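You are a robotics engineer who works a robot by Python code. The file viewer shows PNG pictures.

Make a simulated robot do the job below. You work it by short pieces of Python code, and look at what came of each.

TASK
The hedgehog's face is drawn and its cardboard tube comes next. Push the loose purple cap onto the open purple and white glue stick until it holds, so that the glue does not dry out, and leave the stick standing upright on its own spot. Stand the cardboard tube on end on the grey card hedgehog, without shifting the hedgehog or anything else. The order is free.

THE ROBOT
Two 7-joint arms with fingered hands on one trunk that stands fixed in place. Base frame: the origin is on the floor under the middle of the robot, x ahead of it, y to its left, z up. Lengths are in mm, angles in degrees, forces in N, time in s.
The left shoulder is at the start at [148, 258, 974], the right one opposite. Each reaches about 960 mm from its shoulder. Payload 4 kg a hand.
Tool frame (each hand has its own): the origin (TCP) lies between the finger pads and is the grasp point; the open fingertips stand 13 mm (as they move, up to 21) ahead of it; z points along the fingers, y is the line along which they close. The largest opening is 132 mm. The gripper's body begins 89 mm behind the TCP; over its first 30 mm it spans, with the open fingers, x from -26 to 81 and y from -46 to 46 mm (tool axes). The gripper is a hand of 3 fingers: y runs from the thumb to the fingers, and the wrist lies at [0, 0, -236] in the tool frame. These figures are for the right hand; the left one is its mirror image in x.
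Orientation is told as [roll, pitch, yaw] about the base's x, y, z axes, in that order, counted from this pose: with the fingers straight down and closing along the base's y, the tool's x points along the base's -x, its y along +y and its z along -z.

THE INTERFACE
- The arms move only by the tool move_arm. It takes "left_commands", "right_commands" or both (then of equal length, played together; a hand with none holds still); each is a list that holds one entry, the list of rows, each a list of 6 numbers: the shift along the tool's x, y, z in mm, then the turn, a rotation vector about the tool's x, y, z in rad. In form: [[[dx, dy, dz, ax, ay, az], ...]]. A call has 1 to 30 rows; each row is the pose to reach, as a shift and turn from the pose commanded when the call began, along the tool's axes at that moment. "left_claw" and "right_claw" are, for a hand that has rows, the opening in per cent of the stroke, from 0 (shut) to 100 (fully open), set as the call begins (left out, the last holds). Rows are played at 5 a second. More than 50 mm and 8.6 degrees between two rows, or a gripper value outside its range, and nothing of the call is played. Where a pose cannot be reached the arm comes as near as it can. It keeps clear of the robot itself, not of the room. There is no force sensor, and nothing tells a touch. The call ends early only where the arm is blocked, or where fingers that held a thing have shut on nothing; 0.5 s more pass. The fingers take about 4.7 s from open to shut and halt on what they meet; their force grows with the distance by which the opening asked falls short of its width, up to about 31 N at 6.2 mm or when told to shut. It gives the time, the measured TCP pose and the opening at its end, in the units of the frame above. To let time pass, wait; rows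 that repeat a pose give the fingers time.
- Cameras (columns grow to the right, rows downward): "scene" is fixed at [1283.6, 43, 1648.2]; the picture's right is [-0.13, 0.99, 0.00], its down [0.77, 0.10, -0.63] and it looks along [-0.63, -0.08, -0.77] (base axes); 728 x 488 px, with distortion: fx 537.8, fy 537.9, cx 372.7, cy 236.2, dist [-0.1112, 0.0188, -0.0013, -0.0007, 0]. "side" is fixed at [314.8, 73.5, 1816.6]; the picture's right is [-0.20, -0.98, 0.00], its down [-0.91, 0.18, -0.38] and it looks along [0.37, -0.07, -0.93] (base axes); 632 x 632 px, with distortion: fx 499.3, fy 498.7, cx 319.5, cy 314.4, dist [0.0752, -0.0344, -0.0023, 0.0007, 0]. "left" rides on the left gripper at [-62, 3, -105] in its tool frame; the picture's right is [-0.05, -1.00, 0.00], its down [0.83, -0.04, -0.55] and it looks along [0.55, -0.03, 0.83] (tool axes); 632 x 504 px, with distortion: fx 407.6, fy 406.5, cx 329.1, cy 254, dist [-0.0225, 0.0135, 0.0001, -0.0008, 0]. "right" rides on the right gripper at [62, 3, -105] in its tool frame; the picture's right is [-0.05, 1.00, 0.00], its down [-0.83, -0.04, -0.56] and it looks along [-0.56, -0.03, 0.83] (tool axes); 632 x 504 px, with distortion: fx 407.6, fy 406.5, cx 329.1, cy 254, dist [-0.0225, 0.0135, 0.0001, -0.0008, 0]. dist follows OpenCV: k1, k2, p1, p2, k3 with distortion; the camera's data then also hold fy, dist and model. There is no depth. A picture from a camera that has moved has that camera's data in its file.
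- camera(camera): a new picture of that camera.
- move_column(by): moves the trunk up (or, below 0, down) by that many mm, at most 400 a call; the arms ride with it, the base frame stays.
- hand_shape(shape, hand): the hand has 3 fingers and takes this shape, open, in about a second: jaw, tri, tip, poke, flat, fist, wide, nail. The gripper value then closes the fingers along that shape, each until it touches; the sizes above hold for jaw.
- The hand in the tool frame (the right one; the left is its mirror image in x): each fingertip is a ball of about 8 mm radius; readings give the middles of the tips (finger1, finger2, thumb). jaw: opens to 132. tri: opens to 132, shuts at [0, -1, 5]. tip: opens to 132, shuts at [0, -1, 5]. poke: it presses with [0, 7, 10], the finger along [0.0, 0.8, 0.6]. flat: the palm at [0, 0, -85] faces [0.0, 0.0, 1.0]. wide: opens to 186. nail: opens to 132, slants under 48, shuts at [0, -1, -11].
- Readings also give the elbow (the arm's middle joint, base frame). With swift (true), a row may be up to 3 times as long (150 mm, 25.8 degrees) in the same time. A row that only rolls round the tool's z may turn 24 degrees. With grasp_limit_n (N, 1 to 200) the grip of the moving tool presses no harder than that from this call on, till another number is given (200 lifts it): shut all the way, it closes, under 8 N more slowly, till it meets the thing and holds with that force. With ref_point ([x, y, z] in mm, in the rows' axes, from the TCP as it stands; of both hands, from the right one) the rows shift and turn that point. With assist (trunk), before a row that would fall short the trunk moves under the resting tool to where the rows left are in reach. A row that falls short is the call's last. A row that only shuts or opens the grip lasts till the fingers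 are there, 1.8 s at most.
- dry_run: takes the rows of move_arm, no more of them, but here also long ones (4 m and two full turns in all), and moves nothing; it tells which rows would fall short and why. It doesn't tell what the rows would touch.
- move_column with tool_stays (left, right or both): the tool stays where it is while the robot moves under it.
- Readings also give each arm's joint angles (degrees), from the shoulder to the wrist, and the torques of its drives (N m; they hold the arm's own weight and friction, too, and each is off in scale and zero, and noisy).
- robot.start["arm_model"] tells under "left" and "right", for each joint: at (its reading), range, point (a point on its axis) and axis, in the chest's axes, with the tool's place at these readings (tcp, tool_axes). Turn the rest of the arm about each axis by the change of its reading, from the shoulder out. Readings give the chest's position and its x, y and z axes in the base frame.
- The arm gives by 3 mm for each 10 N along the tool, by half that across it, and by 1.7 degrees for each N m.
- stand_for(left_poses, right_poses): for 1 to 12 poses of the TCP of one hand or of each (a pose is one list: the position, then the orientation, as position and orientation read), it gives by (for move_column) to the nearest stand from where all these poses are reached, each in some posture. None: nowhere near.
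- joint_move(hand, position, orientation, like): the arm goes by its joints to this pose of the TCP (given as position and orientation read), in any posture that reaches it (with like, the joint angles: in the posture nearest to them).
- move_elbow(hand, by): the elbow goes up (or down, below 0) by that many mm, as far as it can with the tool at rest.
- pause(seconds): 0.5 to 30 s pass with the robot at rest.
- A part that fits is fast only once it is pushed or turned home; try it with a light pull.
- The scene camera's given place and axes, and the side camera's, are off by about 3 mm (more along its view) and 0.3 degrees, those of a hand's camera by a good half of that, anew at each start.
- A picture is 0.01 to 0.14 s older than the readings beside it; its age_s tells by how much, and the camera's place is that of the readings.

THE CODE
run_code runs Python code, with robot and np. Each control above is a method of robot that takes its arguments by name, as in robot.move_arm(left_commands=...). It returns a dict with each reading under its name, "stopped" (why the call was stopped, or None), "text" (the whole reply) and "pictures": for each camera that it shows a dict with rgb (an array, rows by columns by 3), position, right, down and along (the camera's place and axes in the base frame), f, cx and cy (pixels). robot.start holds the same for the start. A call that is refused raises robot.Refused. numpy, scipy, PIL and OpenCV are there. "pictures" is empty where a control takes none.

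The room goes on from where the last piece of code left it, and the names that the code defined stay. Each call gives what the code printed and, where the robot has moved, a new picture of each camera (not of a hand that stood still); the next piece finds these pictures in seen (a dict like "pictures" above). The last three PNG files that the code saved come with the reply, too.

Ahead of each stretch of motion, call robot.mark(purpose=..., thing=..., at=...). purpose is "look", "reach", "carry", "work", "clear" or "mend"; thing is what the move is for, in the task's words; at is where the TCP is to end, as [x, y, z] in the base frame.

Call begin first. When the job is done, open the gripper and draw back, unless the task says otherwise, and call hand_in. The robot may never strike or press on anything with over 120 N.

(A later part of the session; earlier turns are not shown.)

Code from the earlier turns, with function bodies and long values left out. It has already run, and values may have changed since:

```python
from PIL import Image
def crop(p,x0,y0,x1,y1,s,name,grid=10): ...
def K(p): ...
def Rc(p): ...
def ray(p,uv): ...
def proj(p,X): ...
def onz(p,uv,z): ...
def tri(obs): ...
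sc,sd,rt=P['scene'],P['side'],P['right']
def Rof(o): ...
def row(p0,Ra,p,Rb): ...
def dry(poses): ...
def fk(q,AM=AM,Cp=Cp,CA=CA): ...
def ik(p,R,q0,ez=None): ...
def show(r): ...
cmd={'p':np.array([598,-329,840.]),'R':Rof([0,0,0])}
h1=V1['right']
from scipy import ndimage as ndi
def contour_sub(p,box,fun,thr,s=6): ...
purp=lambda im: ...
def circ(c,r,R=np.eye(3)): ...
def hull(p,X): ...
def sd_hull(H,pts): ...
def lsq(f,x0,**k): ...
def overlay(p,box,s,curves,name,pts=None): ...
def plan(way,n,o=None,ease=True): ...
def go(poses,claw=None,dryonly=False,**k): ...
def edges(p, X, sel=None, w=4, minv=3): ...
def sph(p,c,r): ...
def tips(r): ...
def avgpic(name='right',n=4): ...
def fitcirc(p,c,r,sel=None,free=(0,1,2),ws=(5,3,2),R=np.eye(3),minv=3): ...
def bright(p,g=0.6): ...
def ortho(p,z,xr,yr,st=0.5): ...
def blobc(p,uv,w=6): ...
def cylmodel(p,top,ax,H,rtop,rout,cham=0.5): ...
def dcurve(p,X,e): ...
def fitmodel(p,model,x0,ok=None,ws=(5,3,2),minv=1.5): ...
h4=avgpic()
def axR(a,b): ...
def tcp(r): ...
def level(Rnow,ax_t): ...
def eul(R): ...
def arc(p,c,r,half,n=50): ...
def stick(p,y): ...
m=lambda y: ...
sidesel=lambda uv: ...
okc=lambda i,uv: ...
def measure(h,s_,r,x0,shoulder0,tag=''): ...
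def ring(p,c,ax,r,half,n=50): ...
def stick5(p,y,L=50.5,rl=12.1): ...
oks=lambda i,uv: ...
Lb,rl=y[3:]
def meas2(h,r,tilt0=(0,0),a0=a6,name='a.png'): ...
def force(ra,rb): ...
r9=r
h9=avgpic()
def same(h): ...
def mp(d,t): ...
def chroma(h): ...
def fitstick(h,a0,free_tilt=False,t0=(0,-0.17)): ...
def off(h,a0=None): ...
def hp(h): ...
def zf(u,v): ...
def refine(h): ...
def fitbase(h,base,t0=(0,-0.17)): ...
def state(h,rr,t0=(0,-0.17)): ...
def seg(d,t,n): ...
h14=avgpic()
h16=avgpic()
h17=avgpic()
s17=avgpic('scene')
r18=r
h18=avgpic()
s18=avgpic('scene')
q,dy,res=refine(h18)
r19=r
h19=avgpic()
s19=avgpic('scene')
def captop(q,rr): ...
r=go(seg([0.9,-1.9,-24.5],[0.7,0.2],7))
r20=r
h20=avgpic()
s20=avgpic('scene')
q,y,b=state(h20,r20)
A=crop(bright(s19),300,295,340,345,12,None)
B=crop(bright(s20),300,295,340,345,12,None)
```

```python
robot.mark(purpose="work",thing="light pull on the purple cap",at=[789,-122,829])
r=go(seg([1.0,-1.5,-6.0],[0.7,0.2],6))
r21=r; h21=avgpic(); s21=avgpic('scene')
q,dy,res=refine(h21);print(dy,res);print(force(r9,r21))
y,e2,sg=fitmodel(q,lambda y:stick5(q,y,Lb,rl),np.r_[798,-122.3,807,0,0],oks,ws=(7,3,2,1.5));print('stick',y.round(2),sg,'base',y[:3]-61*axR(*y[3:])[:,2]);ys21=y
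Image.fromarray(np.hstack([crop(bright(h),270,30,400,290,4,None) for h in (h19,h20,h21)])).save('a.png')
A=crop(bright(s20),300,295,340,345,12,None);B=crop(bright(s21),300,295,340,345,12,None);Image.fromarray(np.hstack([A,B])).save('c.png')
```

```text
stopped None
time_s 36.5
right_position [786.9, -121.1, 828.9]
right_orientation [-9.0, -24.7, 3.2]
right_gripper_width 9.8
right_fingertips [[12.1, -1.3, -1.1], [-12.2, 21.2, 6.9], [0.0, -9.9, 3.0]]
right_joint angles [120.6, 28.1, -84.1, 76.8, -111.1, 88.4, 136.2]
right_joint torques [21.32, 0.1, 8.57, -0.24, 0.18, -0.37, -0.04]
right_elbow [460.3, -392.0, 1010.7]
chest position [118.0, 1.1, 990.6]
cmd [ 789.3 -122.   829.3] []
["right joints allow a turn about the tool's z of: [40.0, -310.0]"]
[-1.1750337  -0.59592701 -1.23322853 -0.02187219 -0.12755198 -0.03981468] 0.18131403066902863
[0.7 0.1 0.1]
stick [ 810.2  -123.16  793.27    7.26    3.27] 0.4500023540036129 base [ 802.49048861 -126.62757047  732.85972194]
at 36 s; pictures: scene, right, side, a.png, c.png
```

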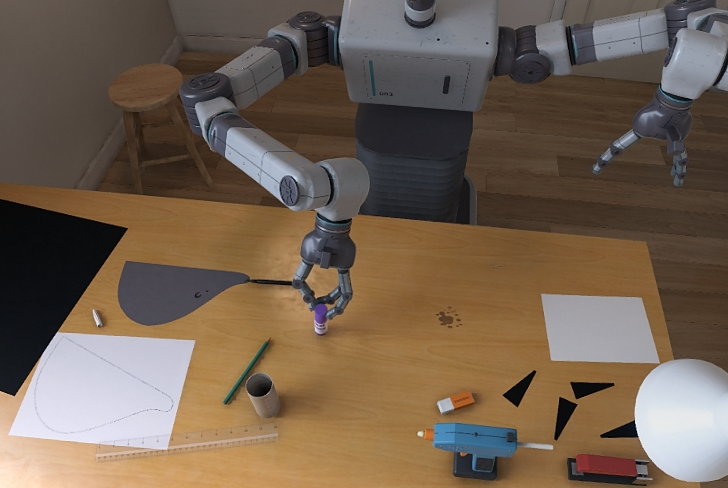

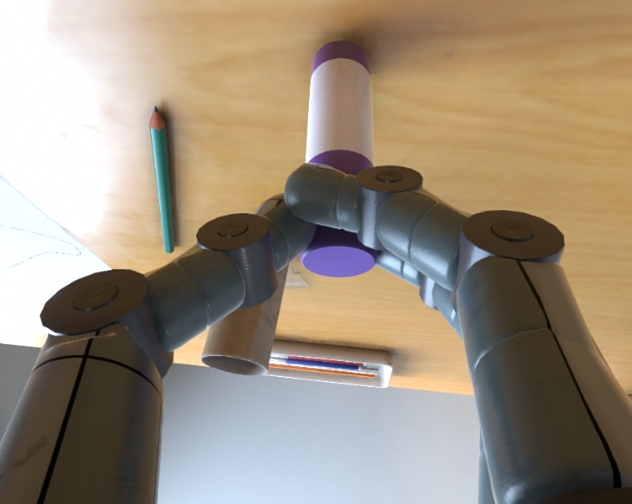

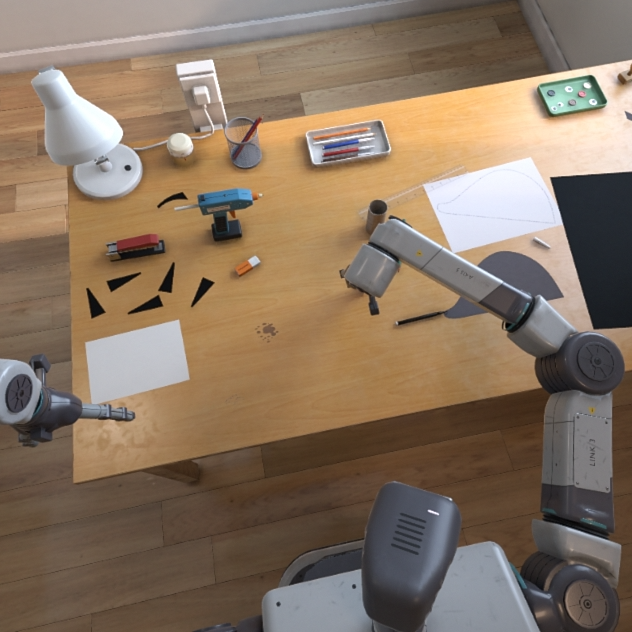

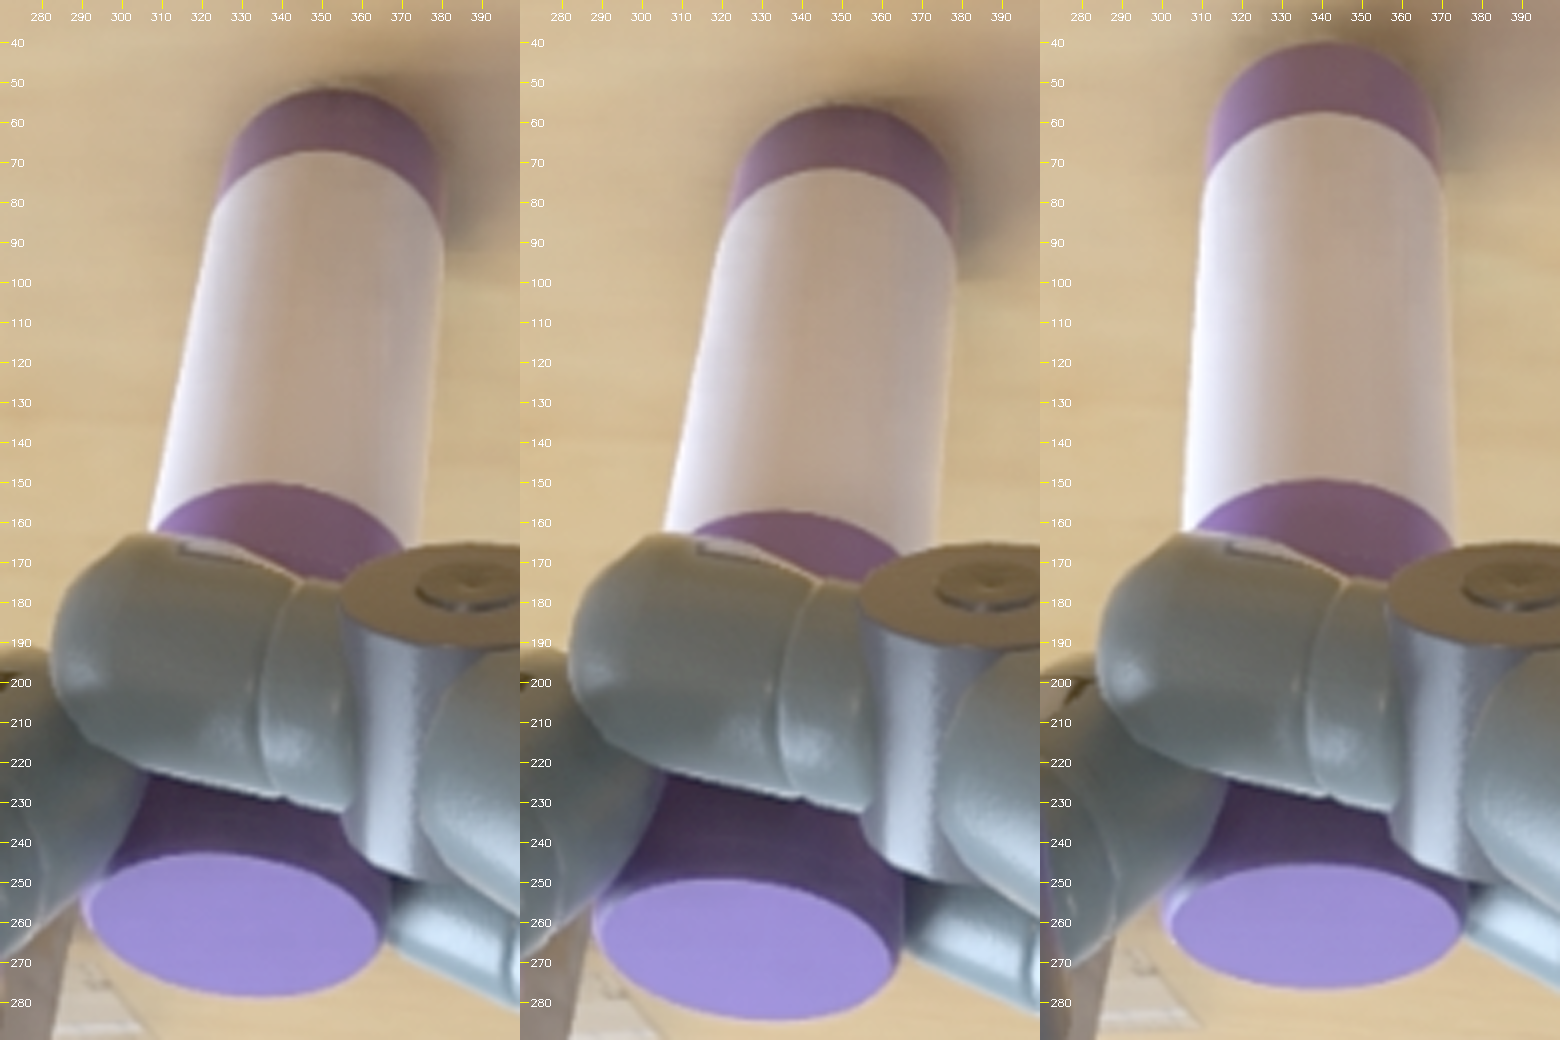

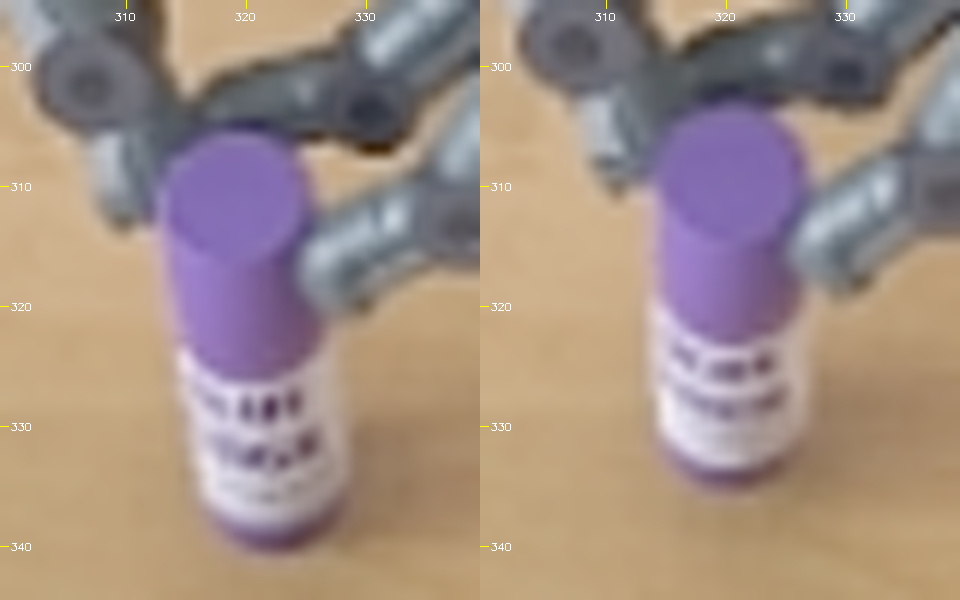

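```python
def capped(p,y):
    ax=axR(y[3],y[4]);return stick5(p,y,Lb,rl)[1:]+[circ(np.array(y[:3])+25.3*ax[:,2],11.4,ax)]
okk=lambda i,uv:(uv[:,1]<160) if i<4 else np.ones(len(uv),bool)
def fitcapped(q,y0,ok=okk,name='a.png'):
    y,e,sg=fitmodel(q,lambda y:capped(q,y),y0,ok,ws=(7,4,2,1.5));ax=axR(*y[3:])[:,2];print('stick',y.round(2),round(sg,2),'base',(y[:3]-61*ax).round(2))
    overlay(bright(q),(255,20,415,300),4,capped(q,y),name,e);return y
q20,_,_=refine(h20);fitcapped(q20,[797.9,-122.3,803,0,0],name='b.png')
q21=q
ys21=fitcapped(q21,[796,-121,808,5,5])
hn=avgpic();qn=dict(q21);qn['rgb']=hn['rgb'];ys21=fitcapped(qn,ys21)
```

```text
stick [ 797.98 -122.1   802.84    0.12   -0.09] 0.26 base [ 797.85 -122.    741.84]
stick [ 795.38 -121.35  808.82    4.86    5.38] 0.27 base [ 790.22 -127.06  748.3 ]
stick [ 795.38 -121.35  808.82    4.86    5.38] 0.27 base [ 790.21 -127.07  748.3 ]
at 36 s; pictures: b.png, a.png
```

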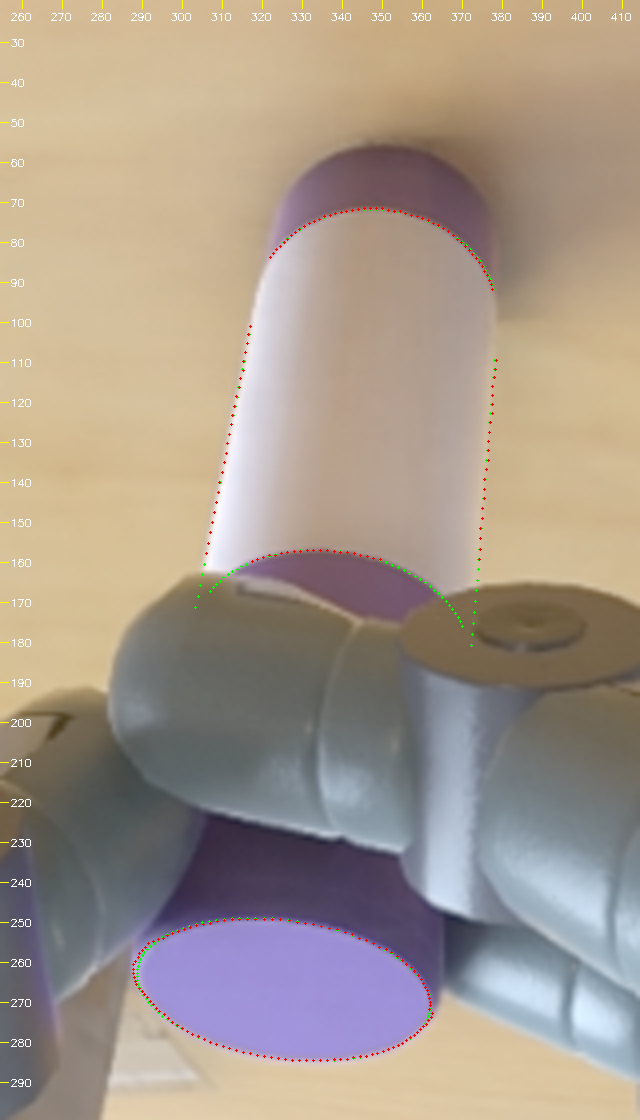

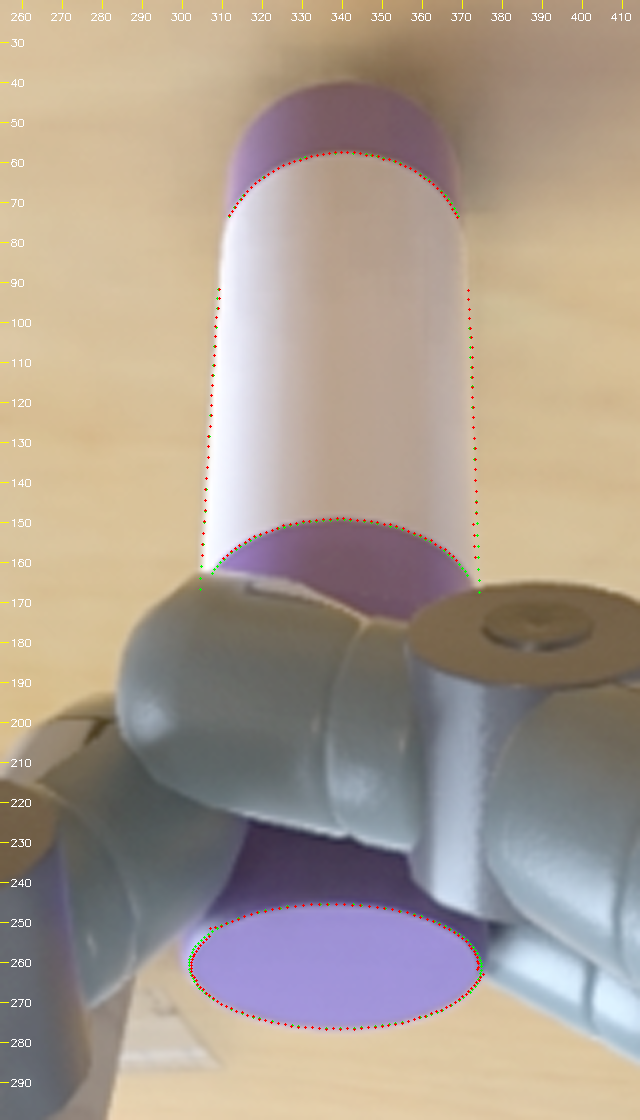

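```python
ax=axR(*ys21[3:])[:,2];base=ys21[:3]-61*ax
ptcp=q21['position']-cmd['R']@np.array([62,3,-105.]);print(ptcp)
dR=axR(*ys21[3:]).T
pn=np.array([797.9,-122.2,741.0])-dR@(base-ptcp)+(cmd['p']-ptcp);Rn=dR@cmd['R'];print(pn,eul(Rn))
robot.mark(purpose="carry",thing="capped glue stick onto its own spot",at=[round(float(a)) for a in pn])
pl=plan([pn+[0,0,4]],4,o=Rn)+[(pn+[0,0,1.6],Rn),(pn,Rn)]
r=go(pl)
r22=r; h22=avgpic(); q,dy,res=refine(h22);print(dy.round(2),res);print(force(r9,r22))
ys22=fitcapped(q,[797.9,-122.2,803,0,0])
```

```text
[ 787.60292997 -121.30193228  829.32535462]
[ 790.1288749  -124.76534843  821.61839549] [ -2.95 -29.8    0.54]
stopped None
time_s 38.1
right_position [790.2, -125.1, 822.4]
right_orientation [-3.2, -29.5, 0.4]
right_gripper_width 9.4
right_fingertips [[12.1, -1.3, -1.1], [-12.2, 21.2, 6.9], [-0.5, -11.4, 2.6]]
right_joint angles [118.3, 32.8, -82.7, 82.4, -112.9, 82.2, 139.8]
right_joint torques [20.43, 0.54, 7.37, 0.06, 0.36, -0.37, -0.08]
right_elbow [449.3, -416.4, 995.0]
chest position [117.8, 1.1, 990.8]
cmd [ 790.1 -124.8  821.6] []
["right joints allow a turn about the tool's z of: [30.0, -310.0]"]
[-0.02  0.04 -0.26 -0.03  0.02 -0.04] 0.2871891393675412
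[ 0.8  0.8 -2.3]
stick [ 799.58 -122.39  803.18    0.26   -0.5 ] 0.31 base [ 799.3  -121.86  742.18]
at 38 s; pictures: scene, right, side, a.png
```

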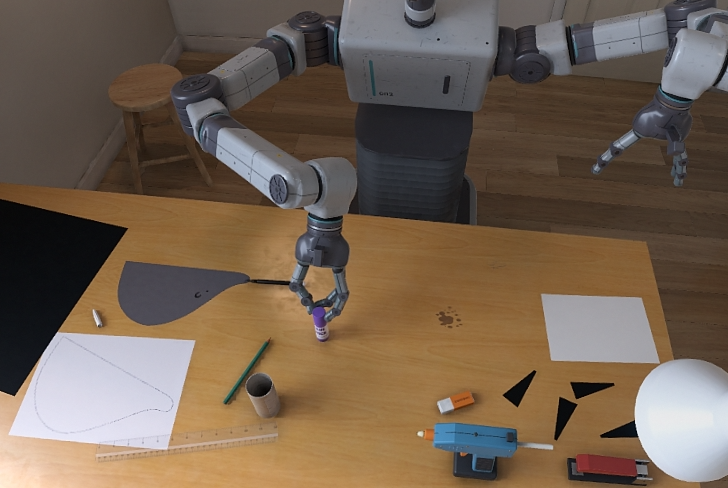

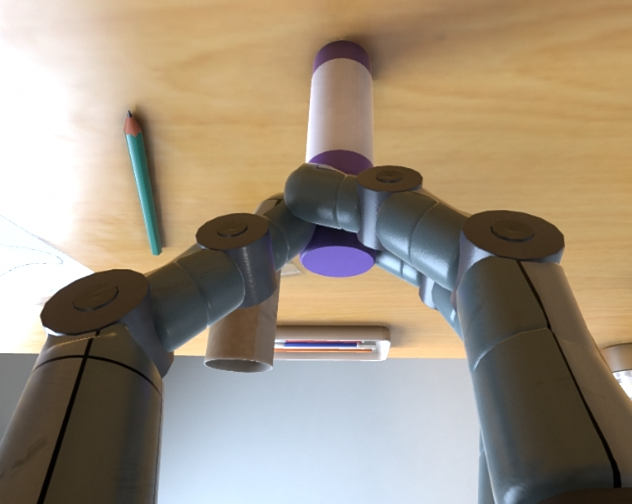

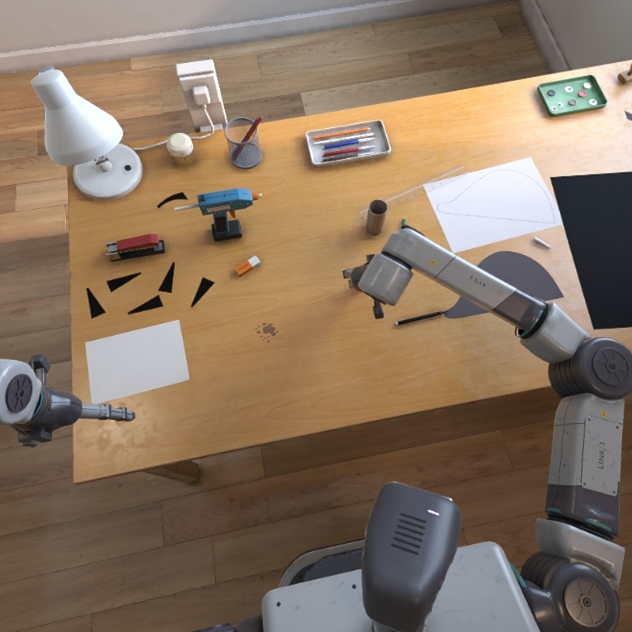

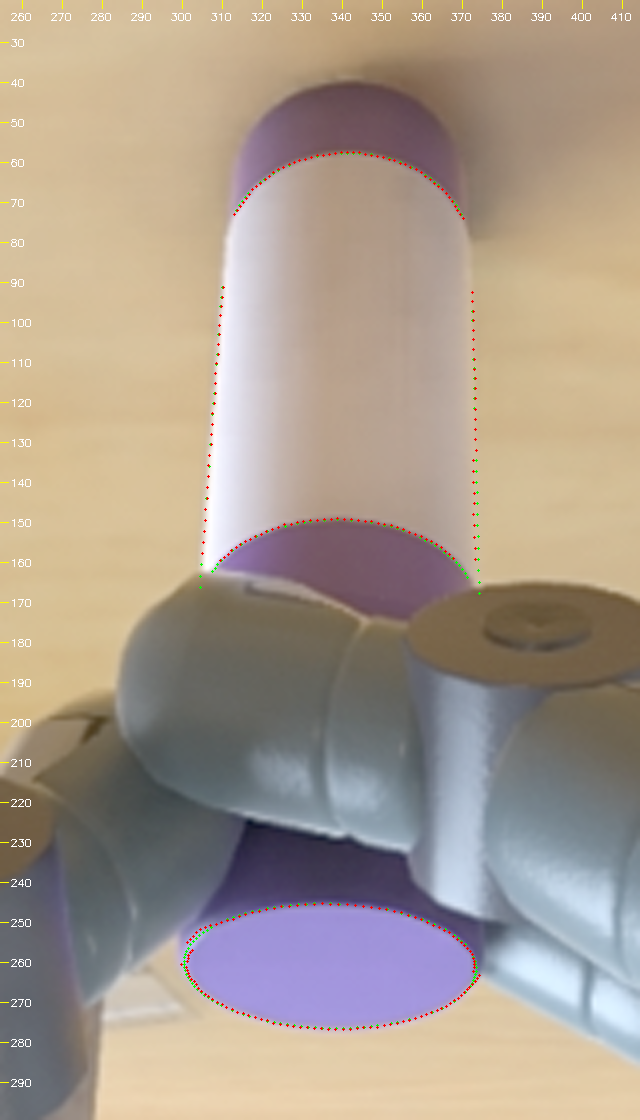

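```python
q14,_,_=refine(h14)
obs=[(h4,(281.3,490)),(q14,(224.7,401.2)),(h9,proj(h9,[947,-193,830])[0])]
print(tri(obs[:2]))
x=np.r_[tri(obs[:2])[0],21]
views=[h4,q14,h9,q]
for w in (6,4,2):
    E=[]
    for p in views:
        M=cylmodel(p,x[:3],[0,0,1],x[2]-741,x[3],x[3]);uv=[proj(p,X) for X in M]
        E.append([edges(p,X,(u[:,1]<500)&((u[:,1]>330)|(p is h4)),w=w,minv=2) for X,u in zip(M,uv)])
    f=lambda y:np.concatenate([dcurve(p,X,e) for p,Ee in zip(views,E) for X,e in zip(cylmodel(p,y[:3],[0,0,1],y[2]-741,y[3],y[3]),Ee)])
    s=lsq(f,x,loss='soft_l1',f_scale=0.5);x=s.x;print(x.round(1),np.std(s.fun))
tube=x
overlay(bright(h4),(230,350,340,504),5,cylmodel(h4,x[:3],[0,0,1],x[2]-741,x[3],x[3]),'a.png')
overlay(bright(q14),(175,255,300,425),5,cylmodel(q14,x[:3],[0,0,1],x[2]-741,x[3],x[3]),'b.png')
O=[ortho(p,742,(640,850),(-620,-270),1.0) for p in (rt,h1,sc,sd)]
for o in O:
    o_=o.astype(int);m=((np.abs(o_[...,0]-o_[...,2])<30)&(o_.mean(-1)<125)&(o_.mean(-1)>45)).astype(np.uint8);m=ndi.binary_fill_holes(m);D=ndi.distance_transform_edt(m);i,j=np.unravel_index(D.argmax(),D.shape);print(640+i,-620+j,D.max())
Image.fromarray(np.vstack([np.hstack(O[:2]),np.hstack(O[2:])])).save('c.png')
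for o in ([0,-25,0],[0,-30,0]):
    dry([([783,-125,862],eul(cmd['R'])),([925,-193,868],o),([946,-194,812],o),([935,-205,850],o),([745,-480,850],o),([745,-480,812],o)])
```

```text
(array([ 949.2, -193.2,  830.9]), [0.9, 0.9])
[ 948.2 -193.   831.5   21.4] 1.5173938715688107
[ 948.3 -193.   831.5   21.4] 1.288472800111503
[ 948.4 -193.1  831.4   21.4] 0.7145697921256338
750 -473 73.7563556583431
743 -448 65.94694837519019
751 -465 72.42237223399962
743 -471 73.0
every row is in reach
right fingertips at the last pose, as now bent (base frame): [[734.0, -482.0, 808.0], [759.0, -459.0, 811.0], [746.0, -491.0, 809.0]]
every row is in reach
right fingertips at the last pose, as now bent (base frame): [[734.0, -482.0, 807.0], [759.0, -459.0, 812.0], [746.0, -491.0, 810.0]]
at 38 s; pictures: scene, side, a.png, b.png, c.png
```

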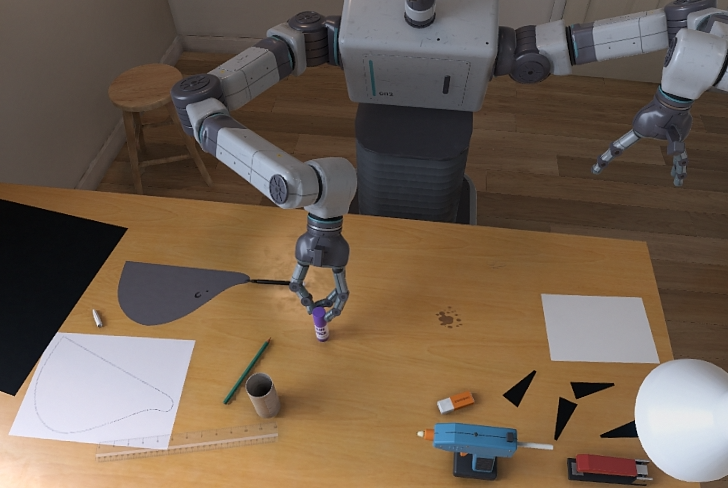

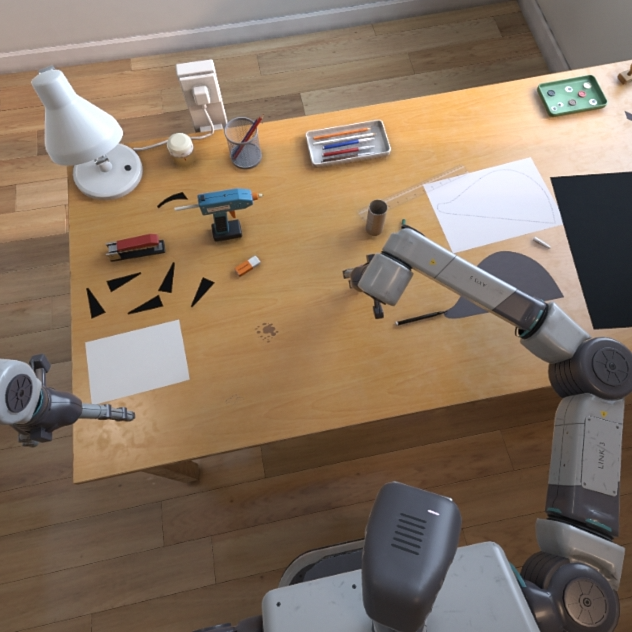

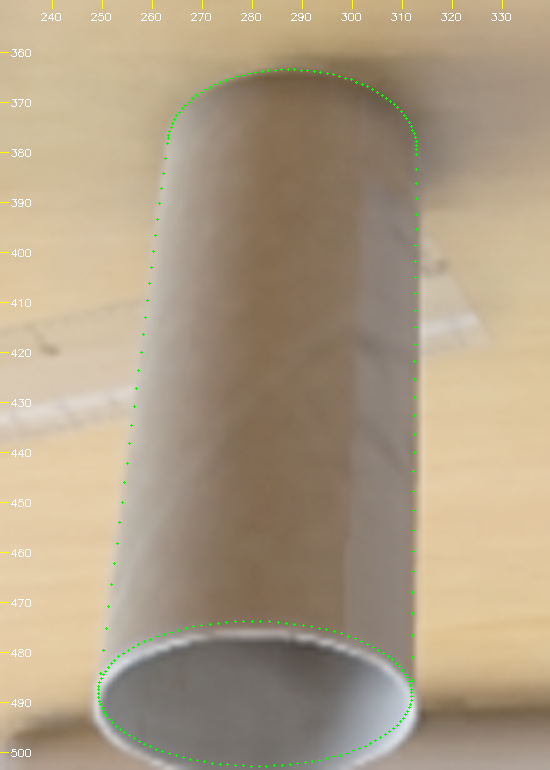

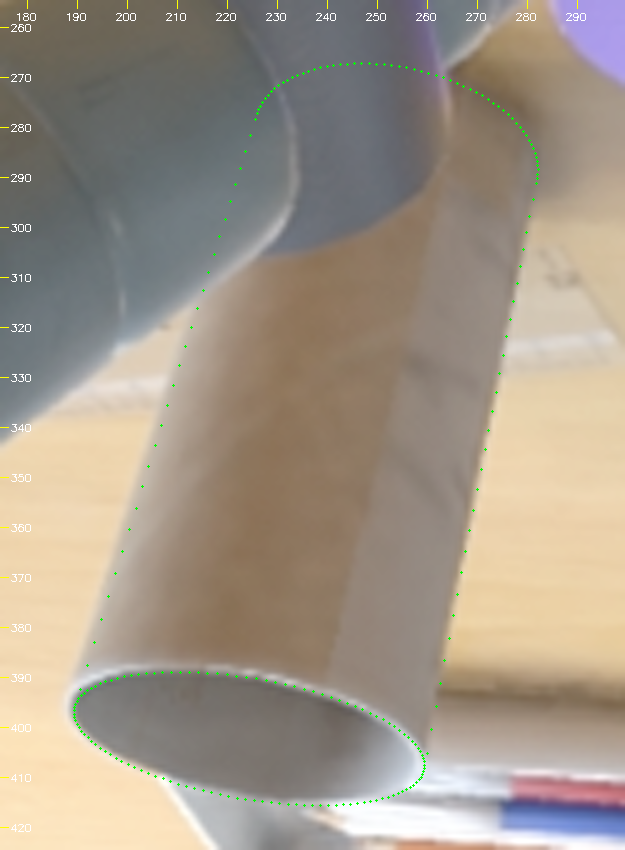

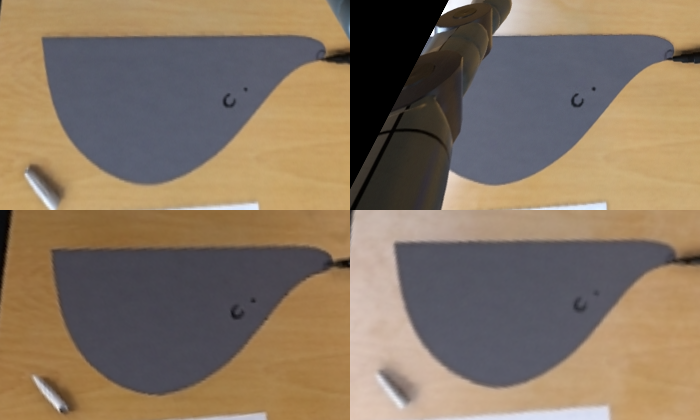

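```python
c=cmd['p'].copy();Rr=cmd['R']
robot.mark(purpose="clear",thing="capped glue stick",at=[786,-126,862])
pl=[(c+d,Rr) for d in ([0,0,0],[0,0,0.2],[-0.3,0,0.5],[-1,0,0.7],[-2,0.3,1],[-2.5,0.6,1.5],[-3,1,3],[-3.5,1,8],[-4,1,17],[-4,0,29],[-4,-1,40])]
r=go(pl,claw=58)
```

```text
stopped None
time_s 42.3
right_position [786.9, -124.8, 862.1]
right_orientation [-3.2, -29.5, 0.4]
right_gripper_width 76.4
right_fingertips [[12.7, 45.3, 6.1], [-12.3, 46.1, 4.5], [-0.2, -47.4, 4.1]]
right_joint angles [121.0, 32.5, -80.8, 81.8, -111.0, 85.6, 138.6]
right_joint torques [21.73, 0.19, 7.88, -0.24, 0.33, -0.31, -0.02]
right_elbow [448.0, -415.8, 1014.3]
chest position [118.0, 1.0, 990.7]
cmd [ 786.1 -125.8  861.6] []
["right joints allow a turn about the tool's z of: [30.0, -310.0]"]
at 42 s; pictures: scene, right, side
```

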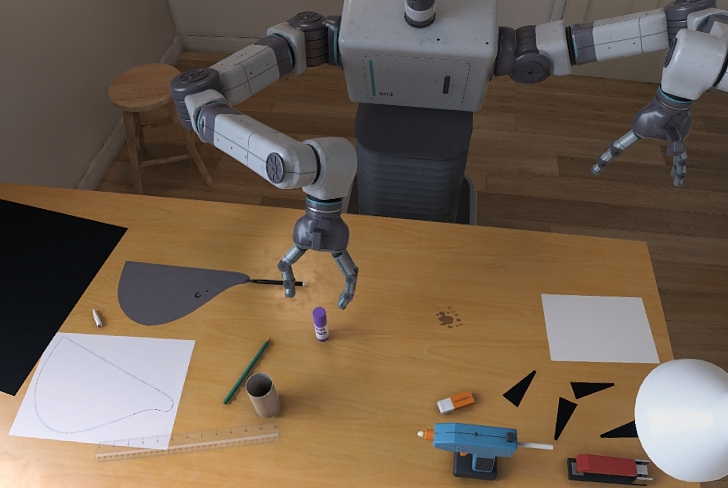

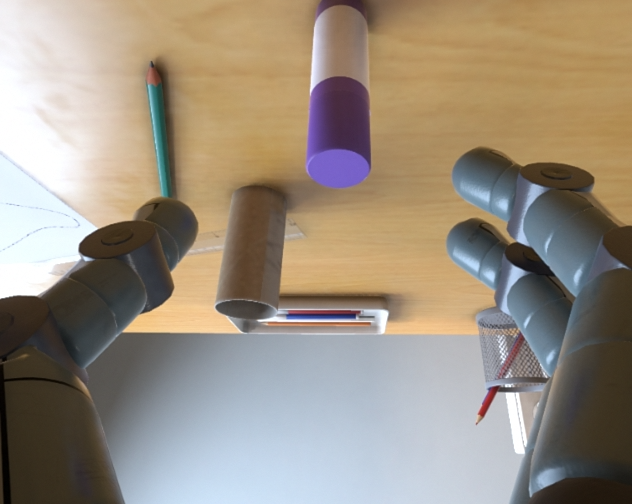

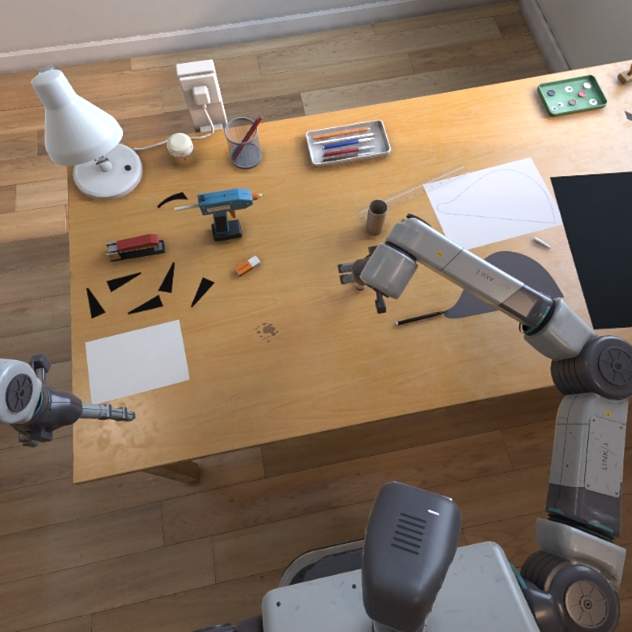

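```python
h23=seen['right'];crop(bright(h23),290,0,390,195,5,'b.png')
robot.mark(purpose="reach",thing="cardboard tube",at=[947,-192,817])
pl=plan([[830,-158,868],[895,-190,855],[930,-192,834],[947,-192,817]],14,o=[0,-27,0])
r=go(pl)
r24=r;h24=avgpic()
mt=lambda p,y:cylmodel(p,y[:3],axR(y[3],y[4])[:,2],90,21.2,21.5)
overlay(bright(h24),(150,60,520,360),3,mt(h24,np.r_[tube[:3],0,0])+[sph(h24,t,8) for t in tips(r)],'a.png');print(tips(r))
```

```text
stopped None
time_s 46.2
right_position [948.2, -193.2, 817.8]
right_orientation [-0.5, -27.2, 0.3]
right_gripper_width 76.4
right_fingertips [[12.7, 45.3, 6.1], [-12.3, 46.1, 4.5], [-0.2, -47.4, 4.1]]
right_joint angles [116.7, 15.1, -76.7, 30.0, -108.2, 71.9, 104.8]
right_joint torques [26.31, 1.08, 3.76, 1.75, 0.57, -0.38, 0.05]
right_elbow [479.2, -314.2, 993.9]
chest position [118.4, 1.1, 990.6]
cmd [ 947. -192.  817.] []
["right joints allow a turn about the tool's z of: [70.0, -270.0]"]
[[ 939.6365123  -147.99917526  806.21802602]
 [ 961.13922736 -147.07264313  819.06227699]
 [ 950.31117748 -240.62356997  814.61284752]]
at 46 s; pictures: scene, right, side, b.png, a.png
```

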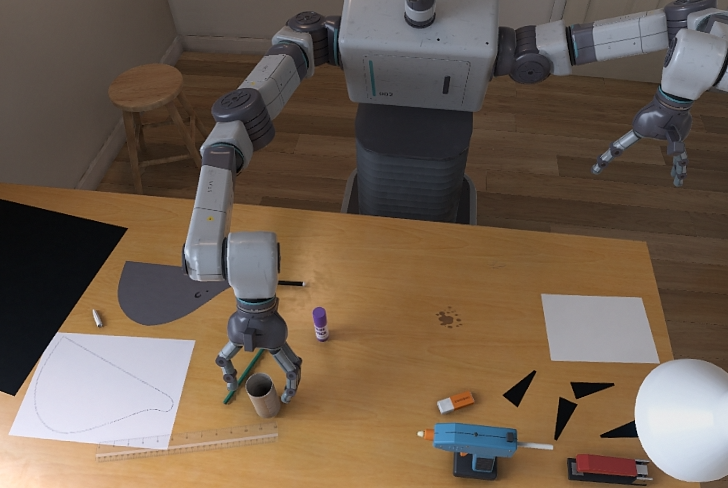

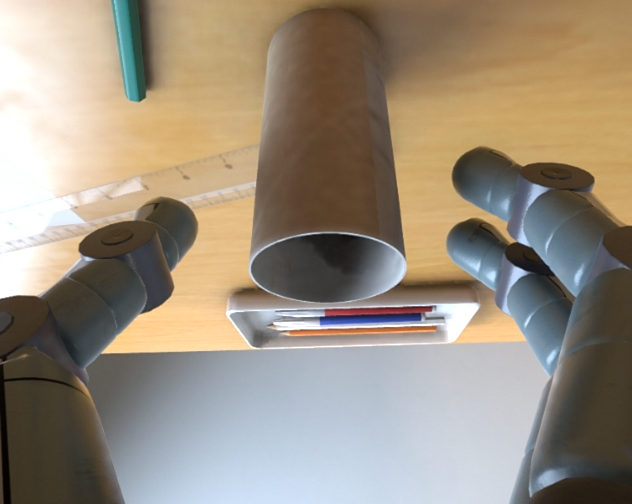

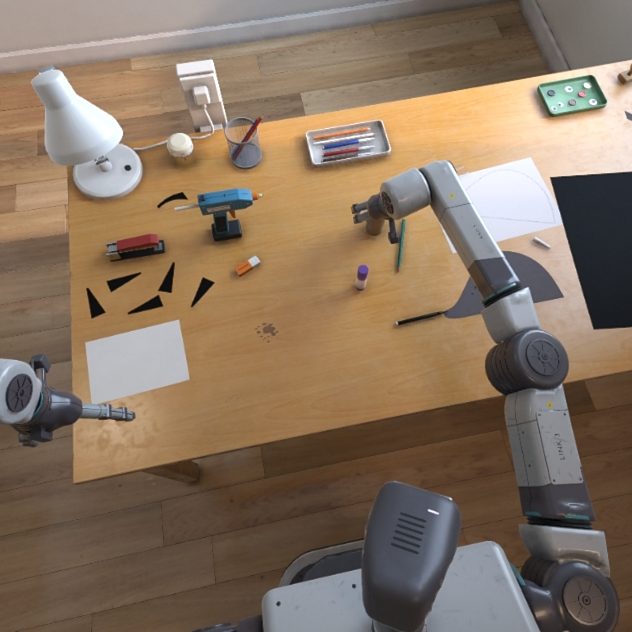

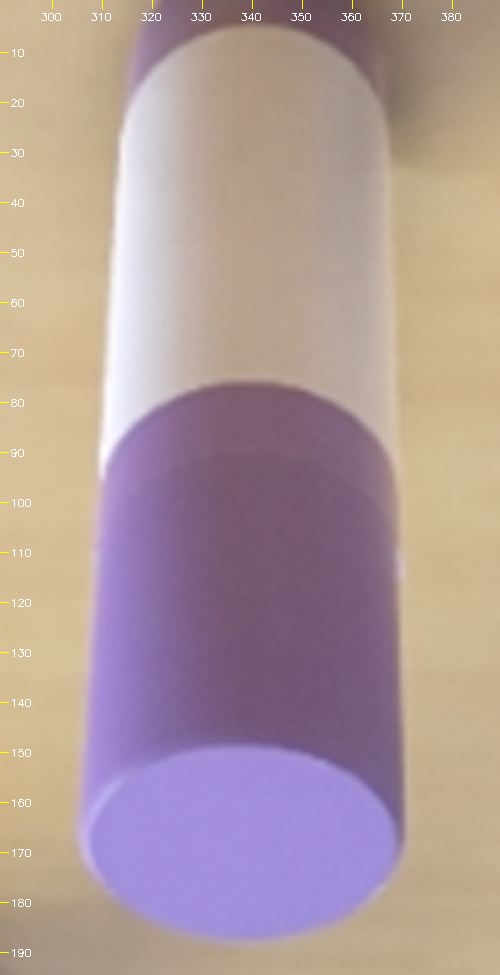

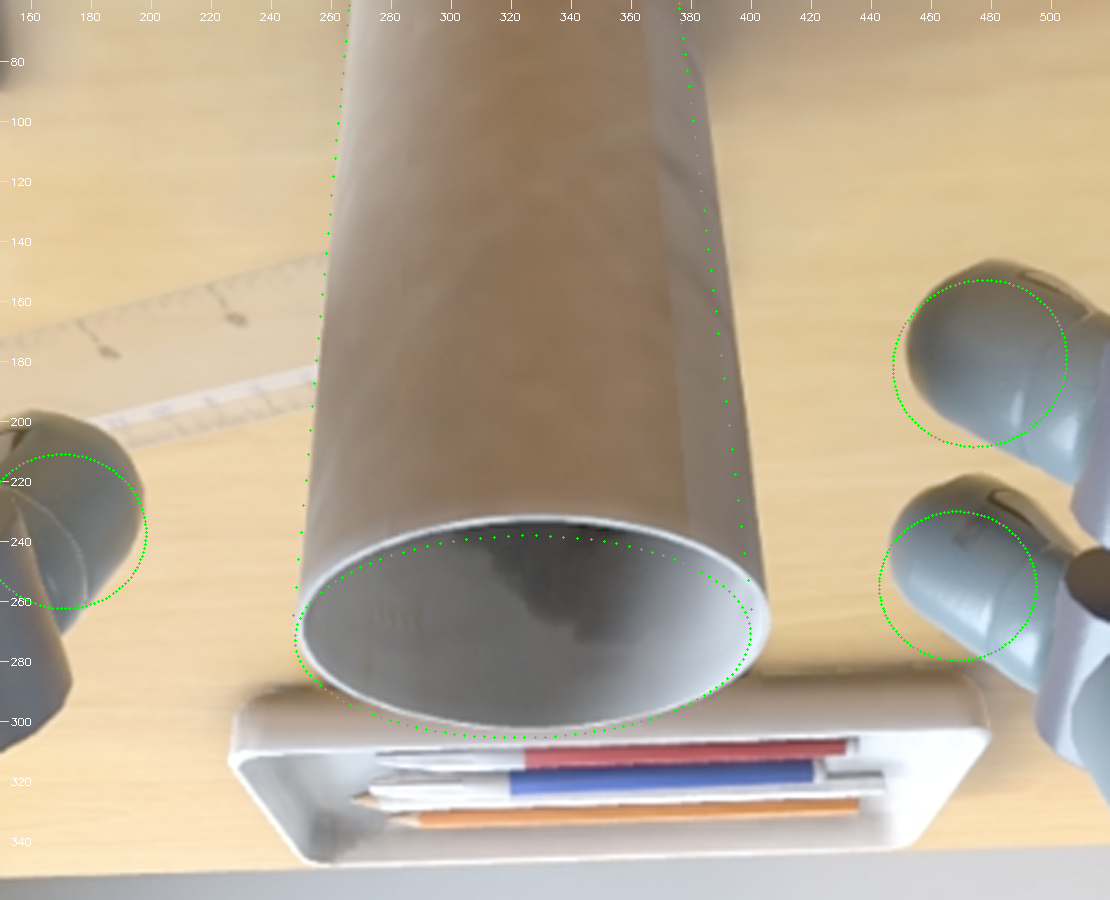

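```python
def fittube(h,y0,name='a.png',ws=(7,4,2,2)):
    ok=lambda i,uv:np.ones(len(uv),bool) if i==0 else ((uv[:,1]<140)&(uv[:,1]>3))
    y,e,sg=fitmodel(h,lambda y:mt(h,y),y0,ok,ws=ws);ax=axR(*y[3:])[:,2];print('tube top',y.round(2),round(sg,2),'base',(y[:3]-90*ax).round(2))
    overlay(bright(h),(170,0,500,330),3,mt(h,y),name,e);return y
yt24=fittube(h24,[946.3,-192.3,831.2,0,0],'b.png')
d=np.clip([yt24[0]+1.5-950.2,yt24[1]+0.5+193.2,0],-3,3);print(d)
r=go(plan([cmd['p']+d],2,ease=False)+[(cmd['p']+d,cmd['R'])],claw=0,grasp_limit_n=5)
if r['right_gripper_width']>45: r=go([(cmd['p'],cmd['R'])],claw=0)
r25=r;h25=avgpic();yt25=fittube(h25,yt24)
```

```text
tube top [ 945.54 -191.7   831.64    0.33    0.19] 0.56 base [ 945.02 -192.    741.64]
[-3.          2.00092654  0.        ]
stopped None
time_s 47.3
right_position [943.9, -190.4, 816.5]
right_orientation [0.1, -26.9, 0.1]
right_gripper_width 50.7
right_fingertips [[11.3, 33.8, 6.0], [-11.8, 34.1, 4.8], [0.3, -34.3, 3.6]]
right_joint angles [116.6, 16.0, -76.7, 31.9, -108.0, 72.3, 105.8]
right_joint torques [26.22, 0.36, 3.83, 2.0, 0.66, -0.47, 0.07]
right_elbow [481.0, -324.6, 992.8]
chest position [118.4, 1.2, 990.6]
cmd [ 944. -190.  817.] []
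["right joints allow a turn about the tool's z of: [60.0, -270.0]"]
stopped None
time_s 48.4
right_position [944.7, -190.4, 818.3]
right_orientation [0.1, -27.0, 0.0]
right_gripper_width 31.4
right_fingertips [[11.9, 22.5, 6.0], [-12.0, 23.9, 6.4], [-0.1, -30.2, 4.4]]
right_joint angles [116.6, 16.0, -76.6, 31.9, -108.0, 72.2, 105.8]
right_joint torques [24.81, 0.31, 3.54, 1.83, 0.45, -0.33, -0.03]
right_elbow [481.0, -322.2, 993.8]
chest position [118.2, 1.2, 990.7]
cmd [ 944. -190.  817.] []
["right joints allow a turn about the tool's z of: [60.0, -270.0]"]
tube top [ 944.6  -193.59  831.71   -0.7     0.31] 0.85 base [ 945.71 -194.07  741.72]
at 48 s; pictures: scene, right, side, b.png, a.png
```

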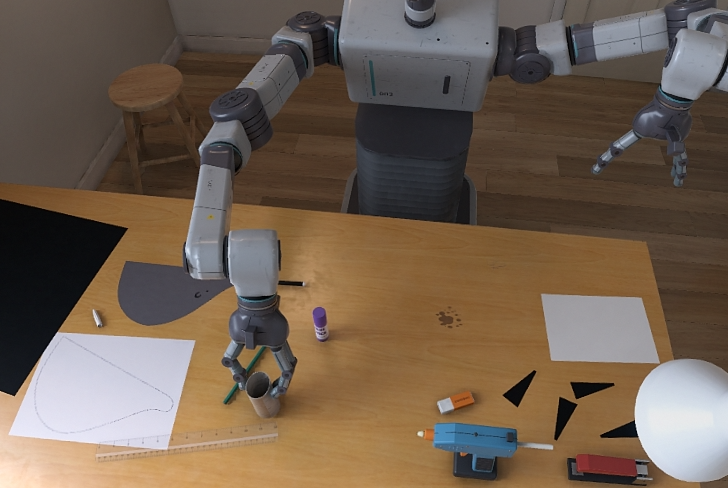

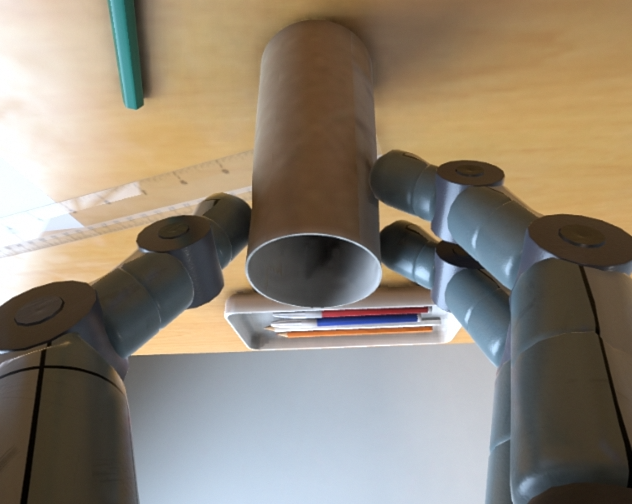

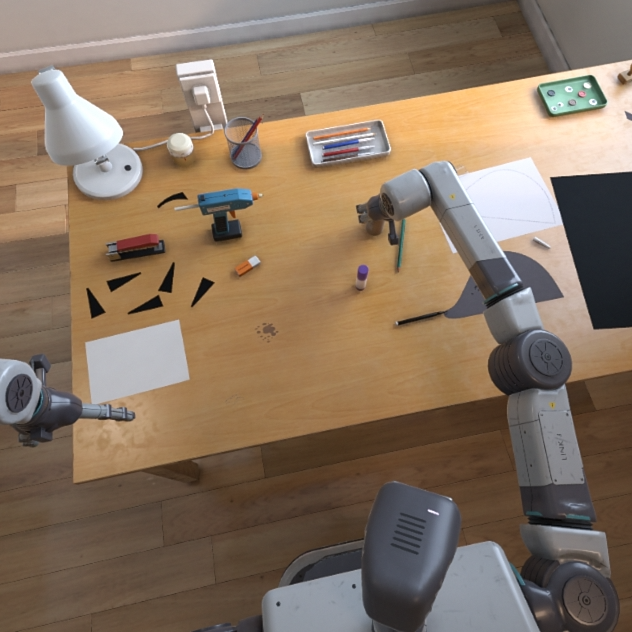

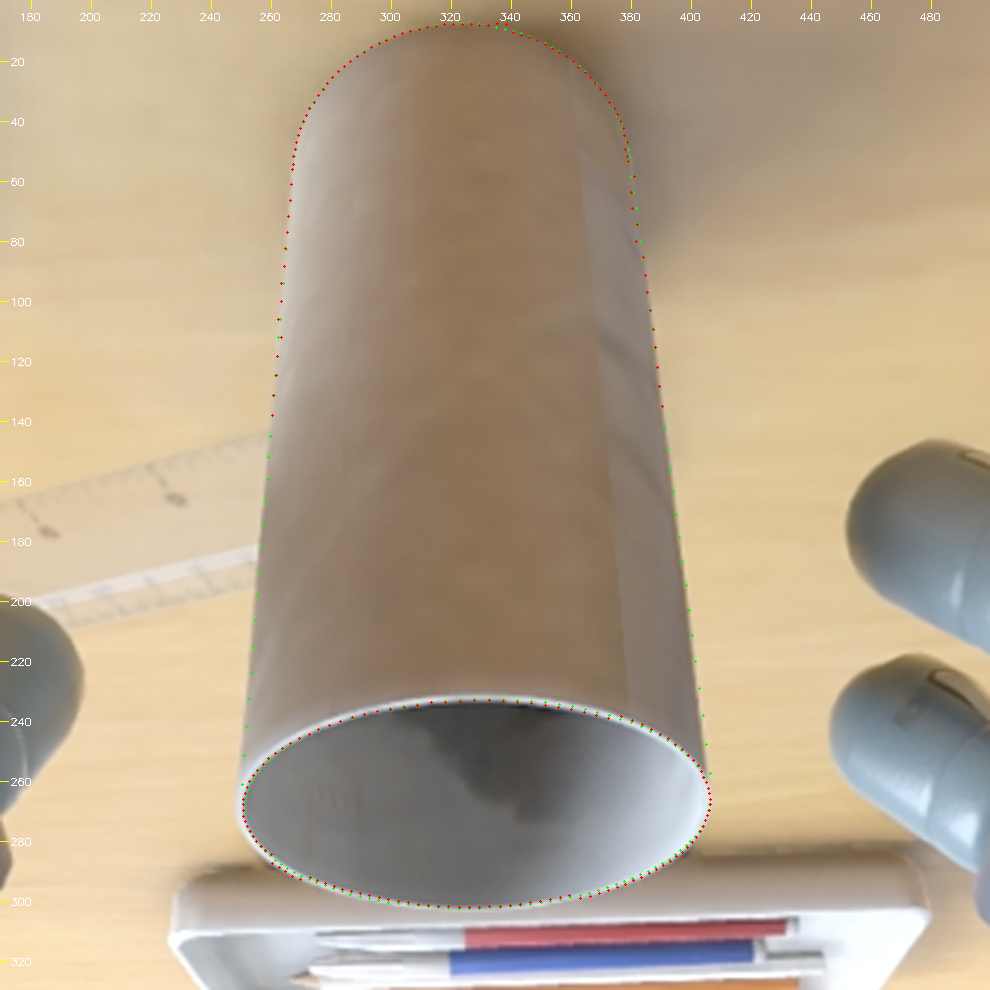

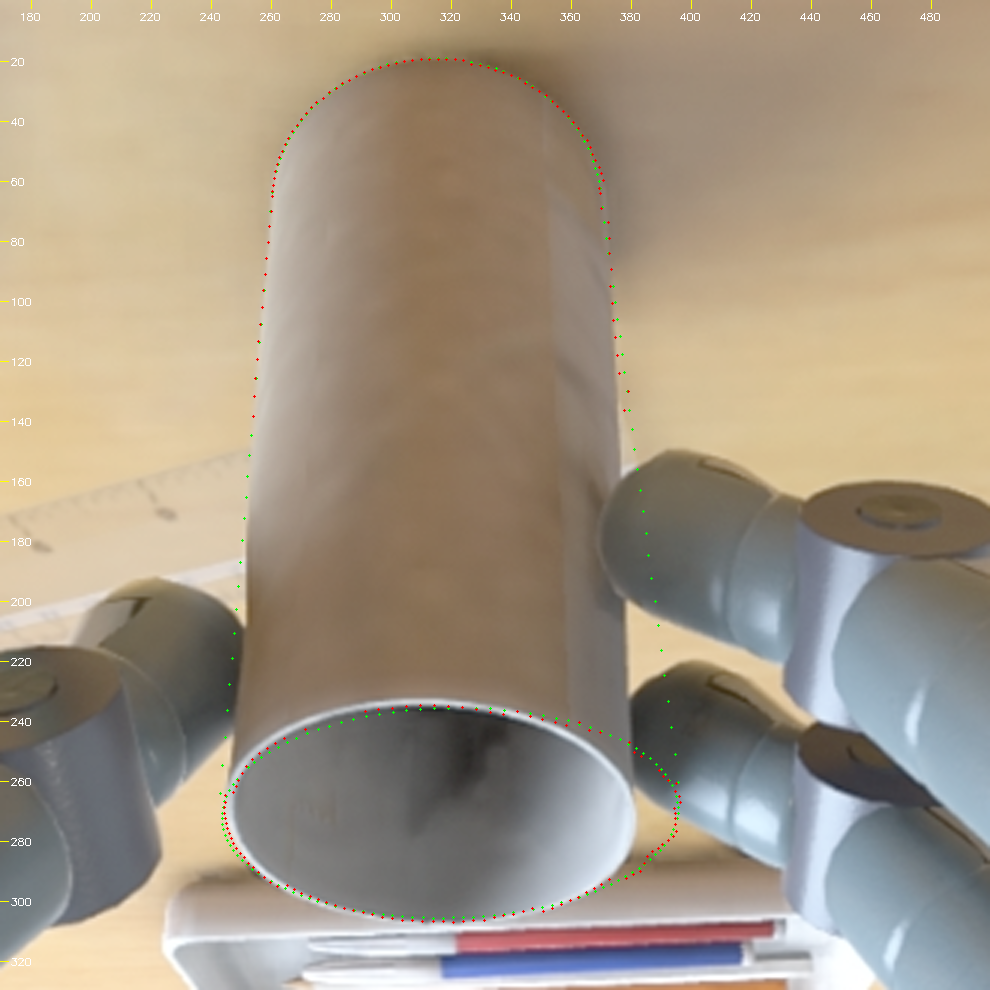

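```python
robot.mark(purpose="carry",thing="cardboard tube onto the grey card hedgehog",at=[746,-470,818])
c=cmd['p'].copy()
pl=plan([c+[-2,-2,18],c+[-35,-45,42],[790,-410,855],[750,-464,842],[746,-470,830]],20)
go(pl,dryonly=True)
r=go(pl,grasp_limit_n=2.5)
r26=r;h26=avgpic()
p25,R25=tcp(r25);p26,R26=tcp(r26)
crop(bright(h26),170,0,500,330,3,'a.png',20)
```

```text
every row is in reach
right fingertips at the last pose, as now bent (base frame): [[738.0, -448.0, 819.0], [759.0, -446.0, 830.0], [748.0, -500.0, 826.0]]
stopped None
time_s 53.4
right_position [745.7, -470.0, 830.8]
right_orientation [0.2, -27.0, 0.0]
right_gripper_width 31.9
right_fingertips [[12.3, 4.1, 6.1], [-11.4, 5.8, 5.6], [0.3, -45.9, 3.3]]
right_joint angles [110.7, 72.4, -73.8, 83.8, -97.6, 75.3, 101.0]
right_joint torques [14.6, 1.49, 8.09, 0.43, 0.58, -0.42, 0.02]
right_elbow [279.6, -573.2, 976.2]
chest position [116.6, -0.1, 989.7]
cmd [ 746. -470.  830.] []
["right joints allow a turn about the tool's z of: [70.0, -270.0]"]
at 53 s; pictures: scene, right, side, a.png
```

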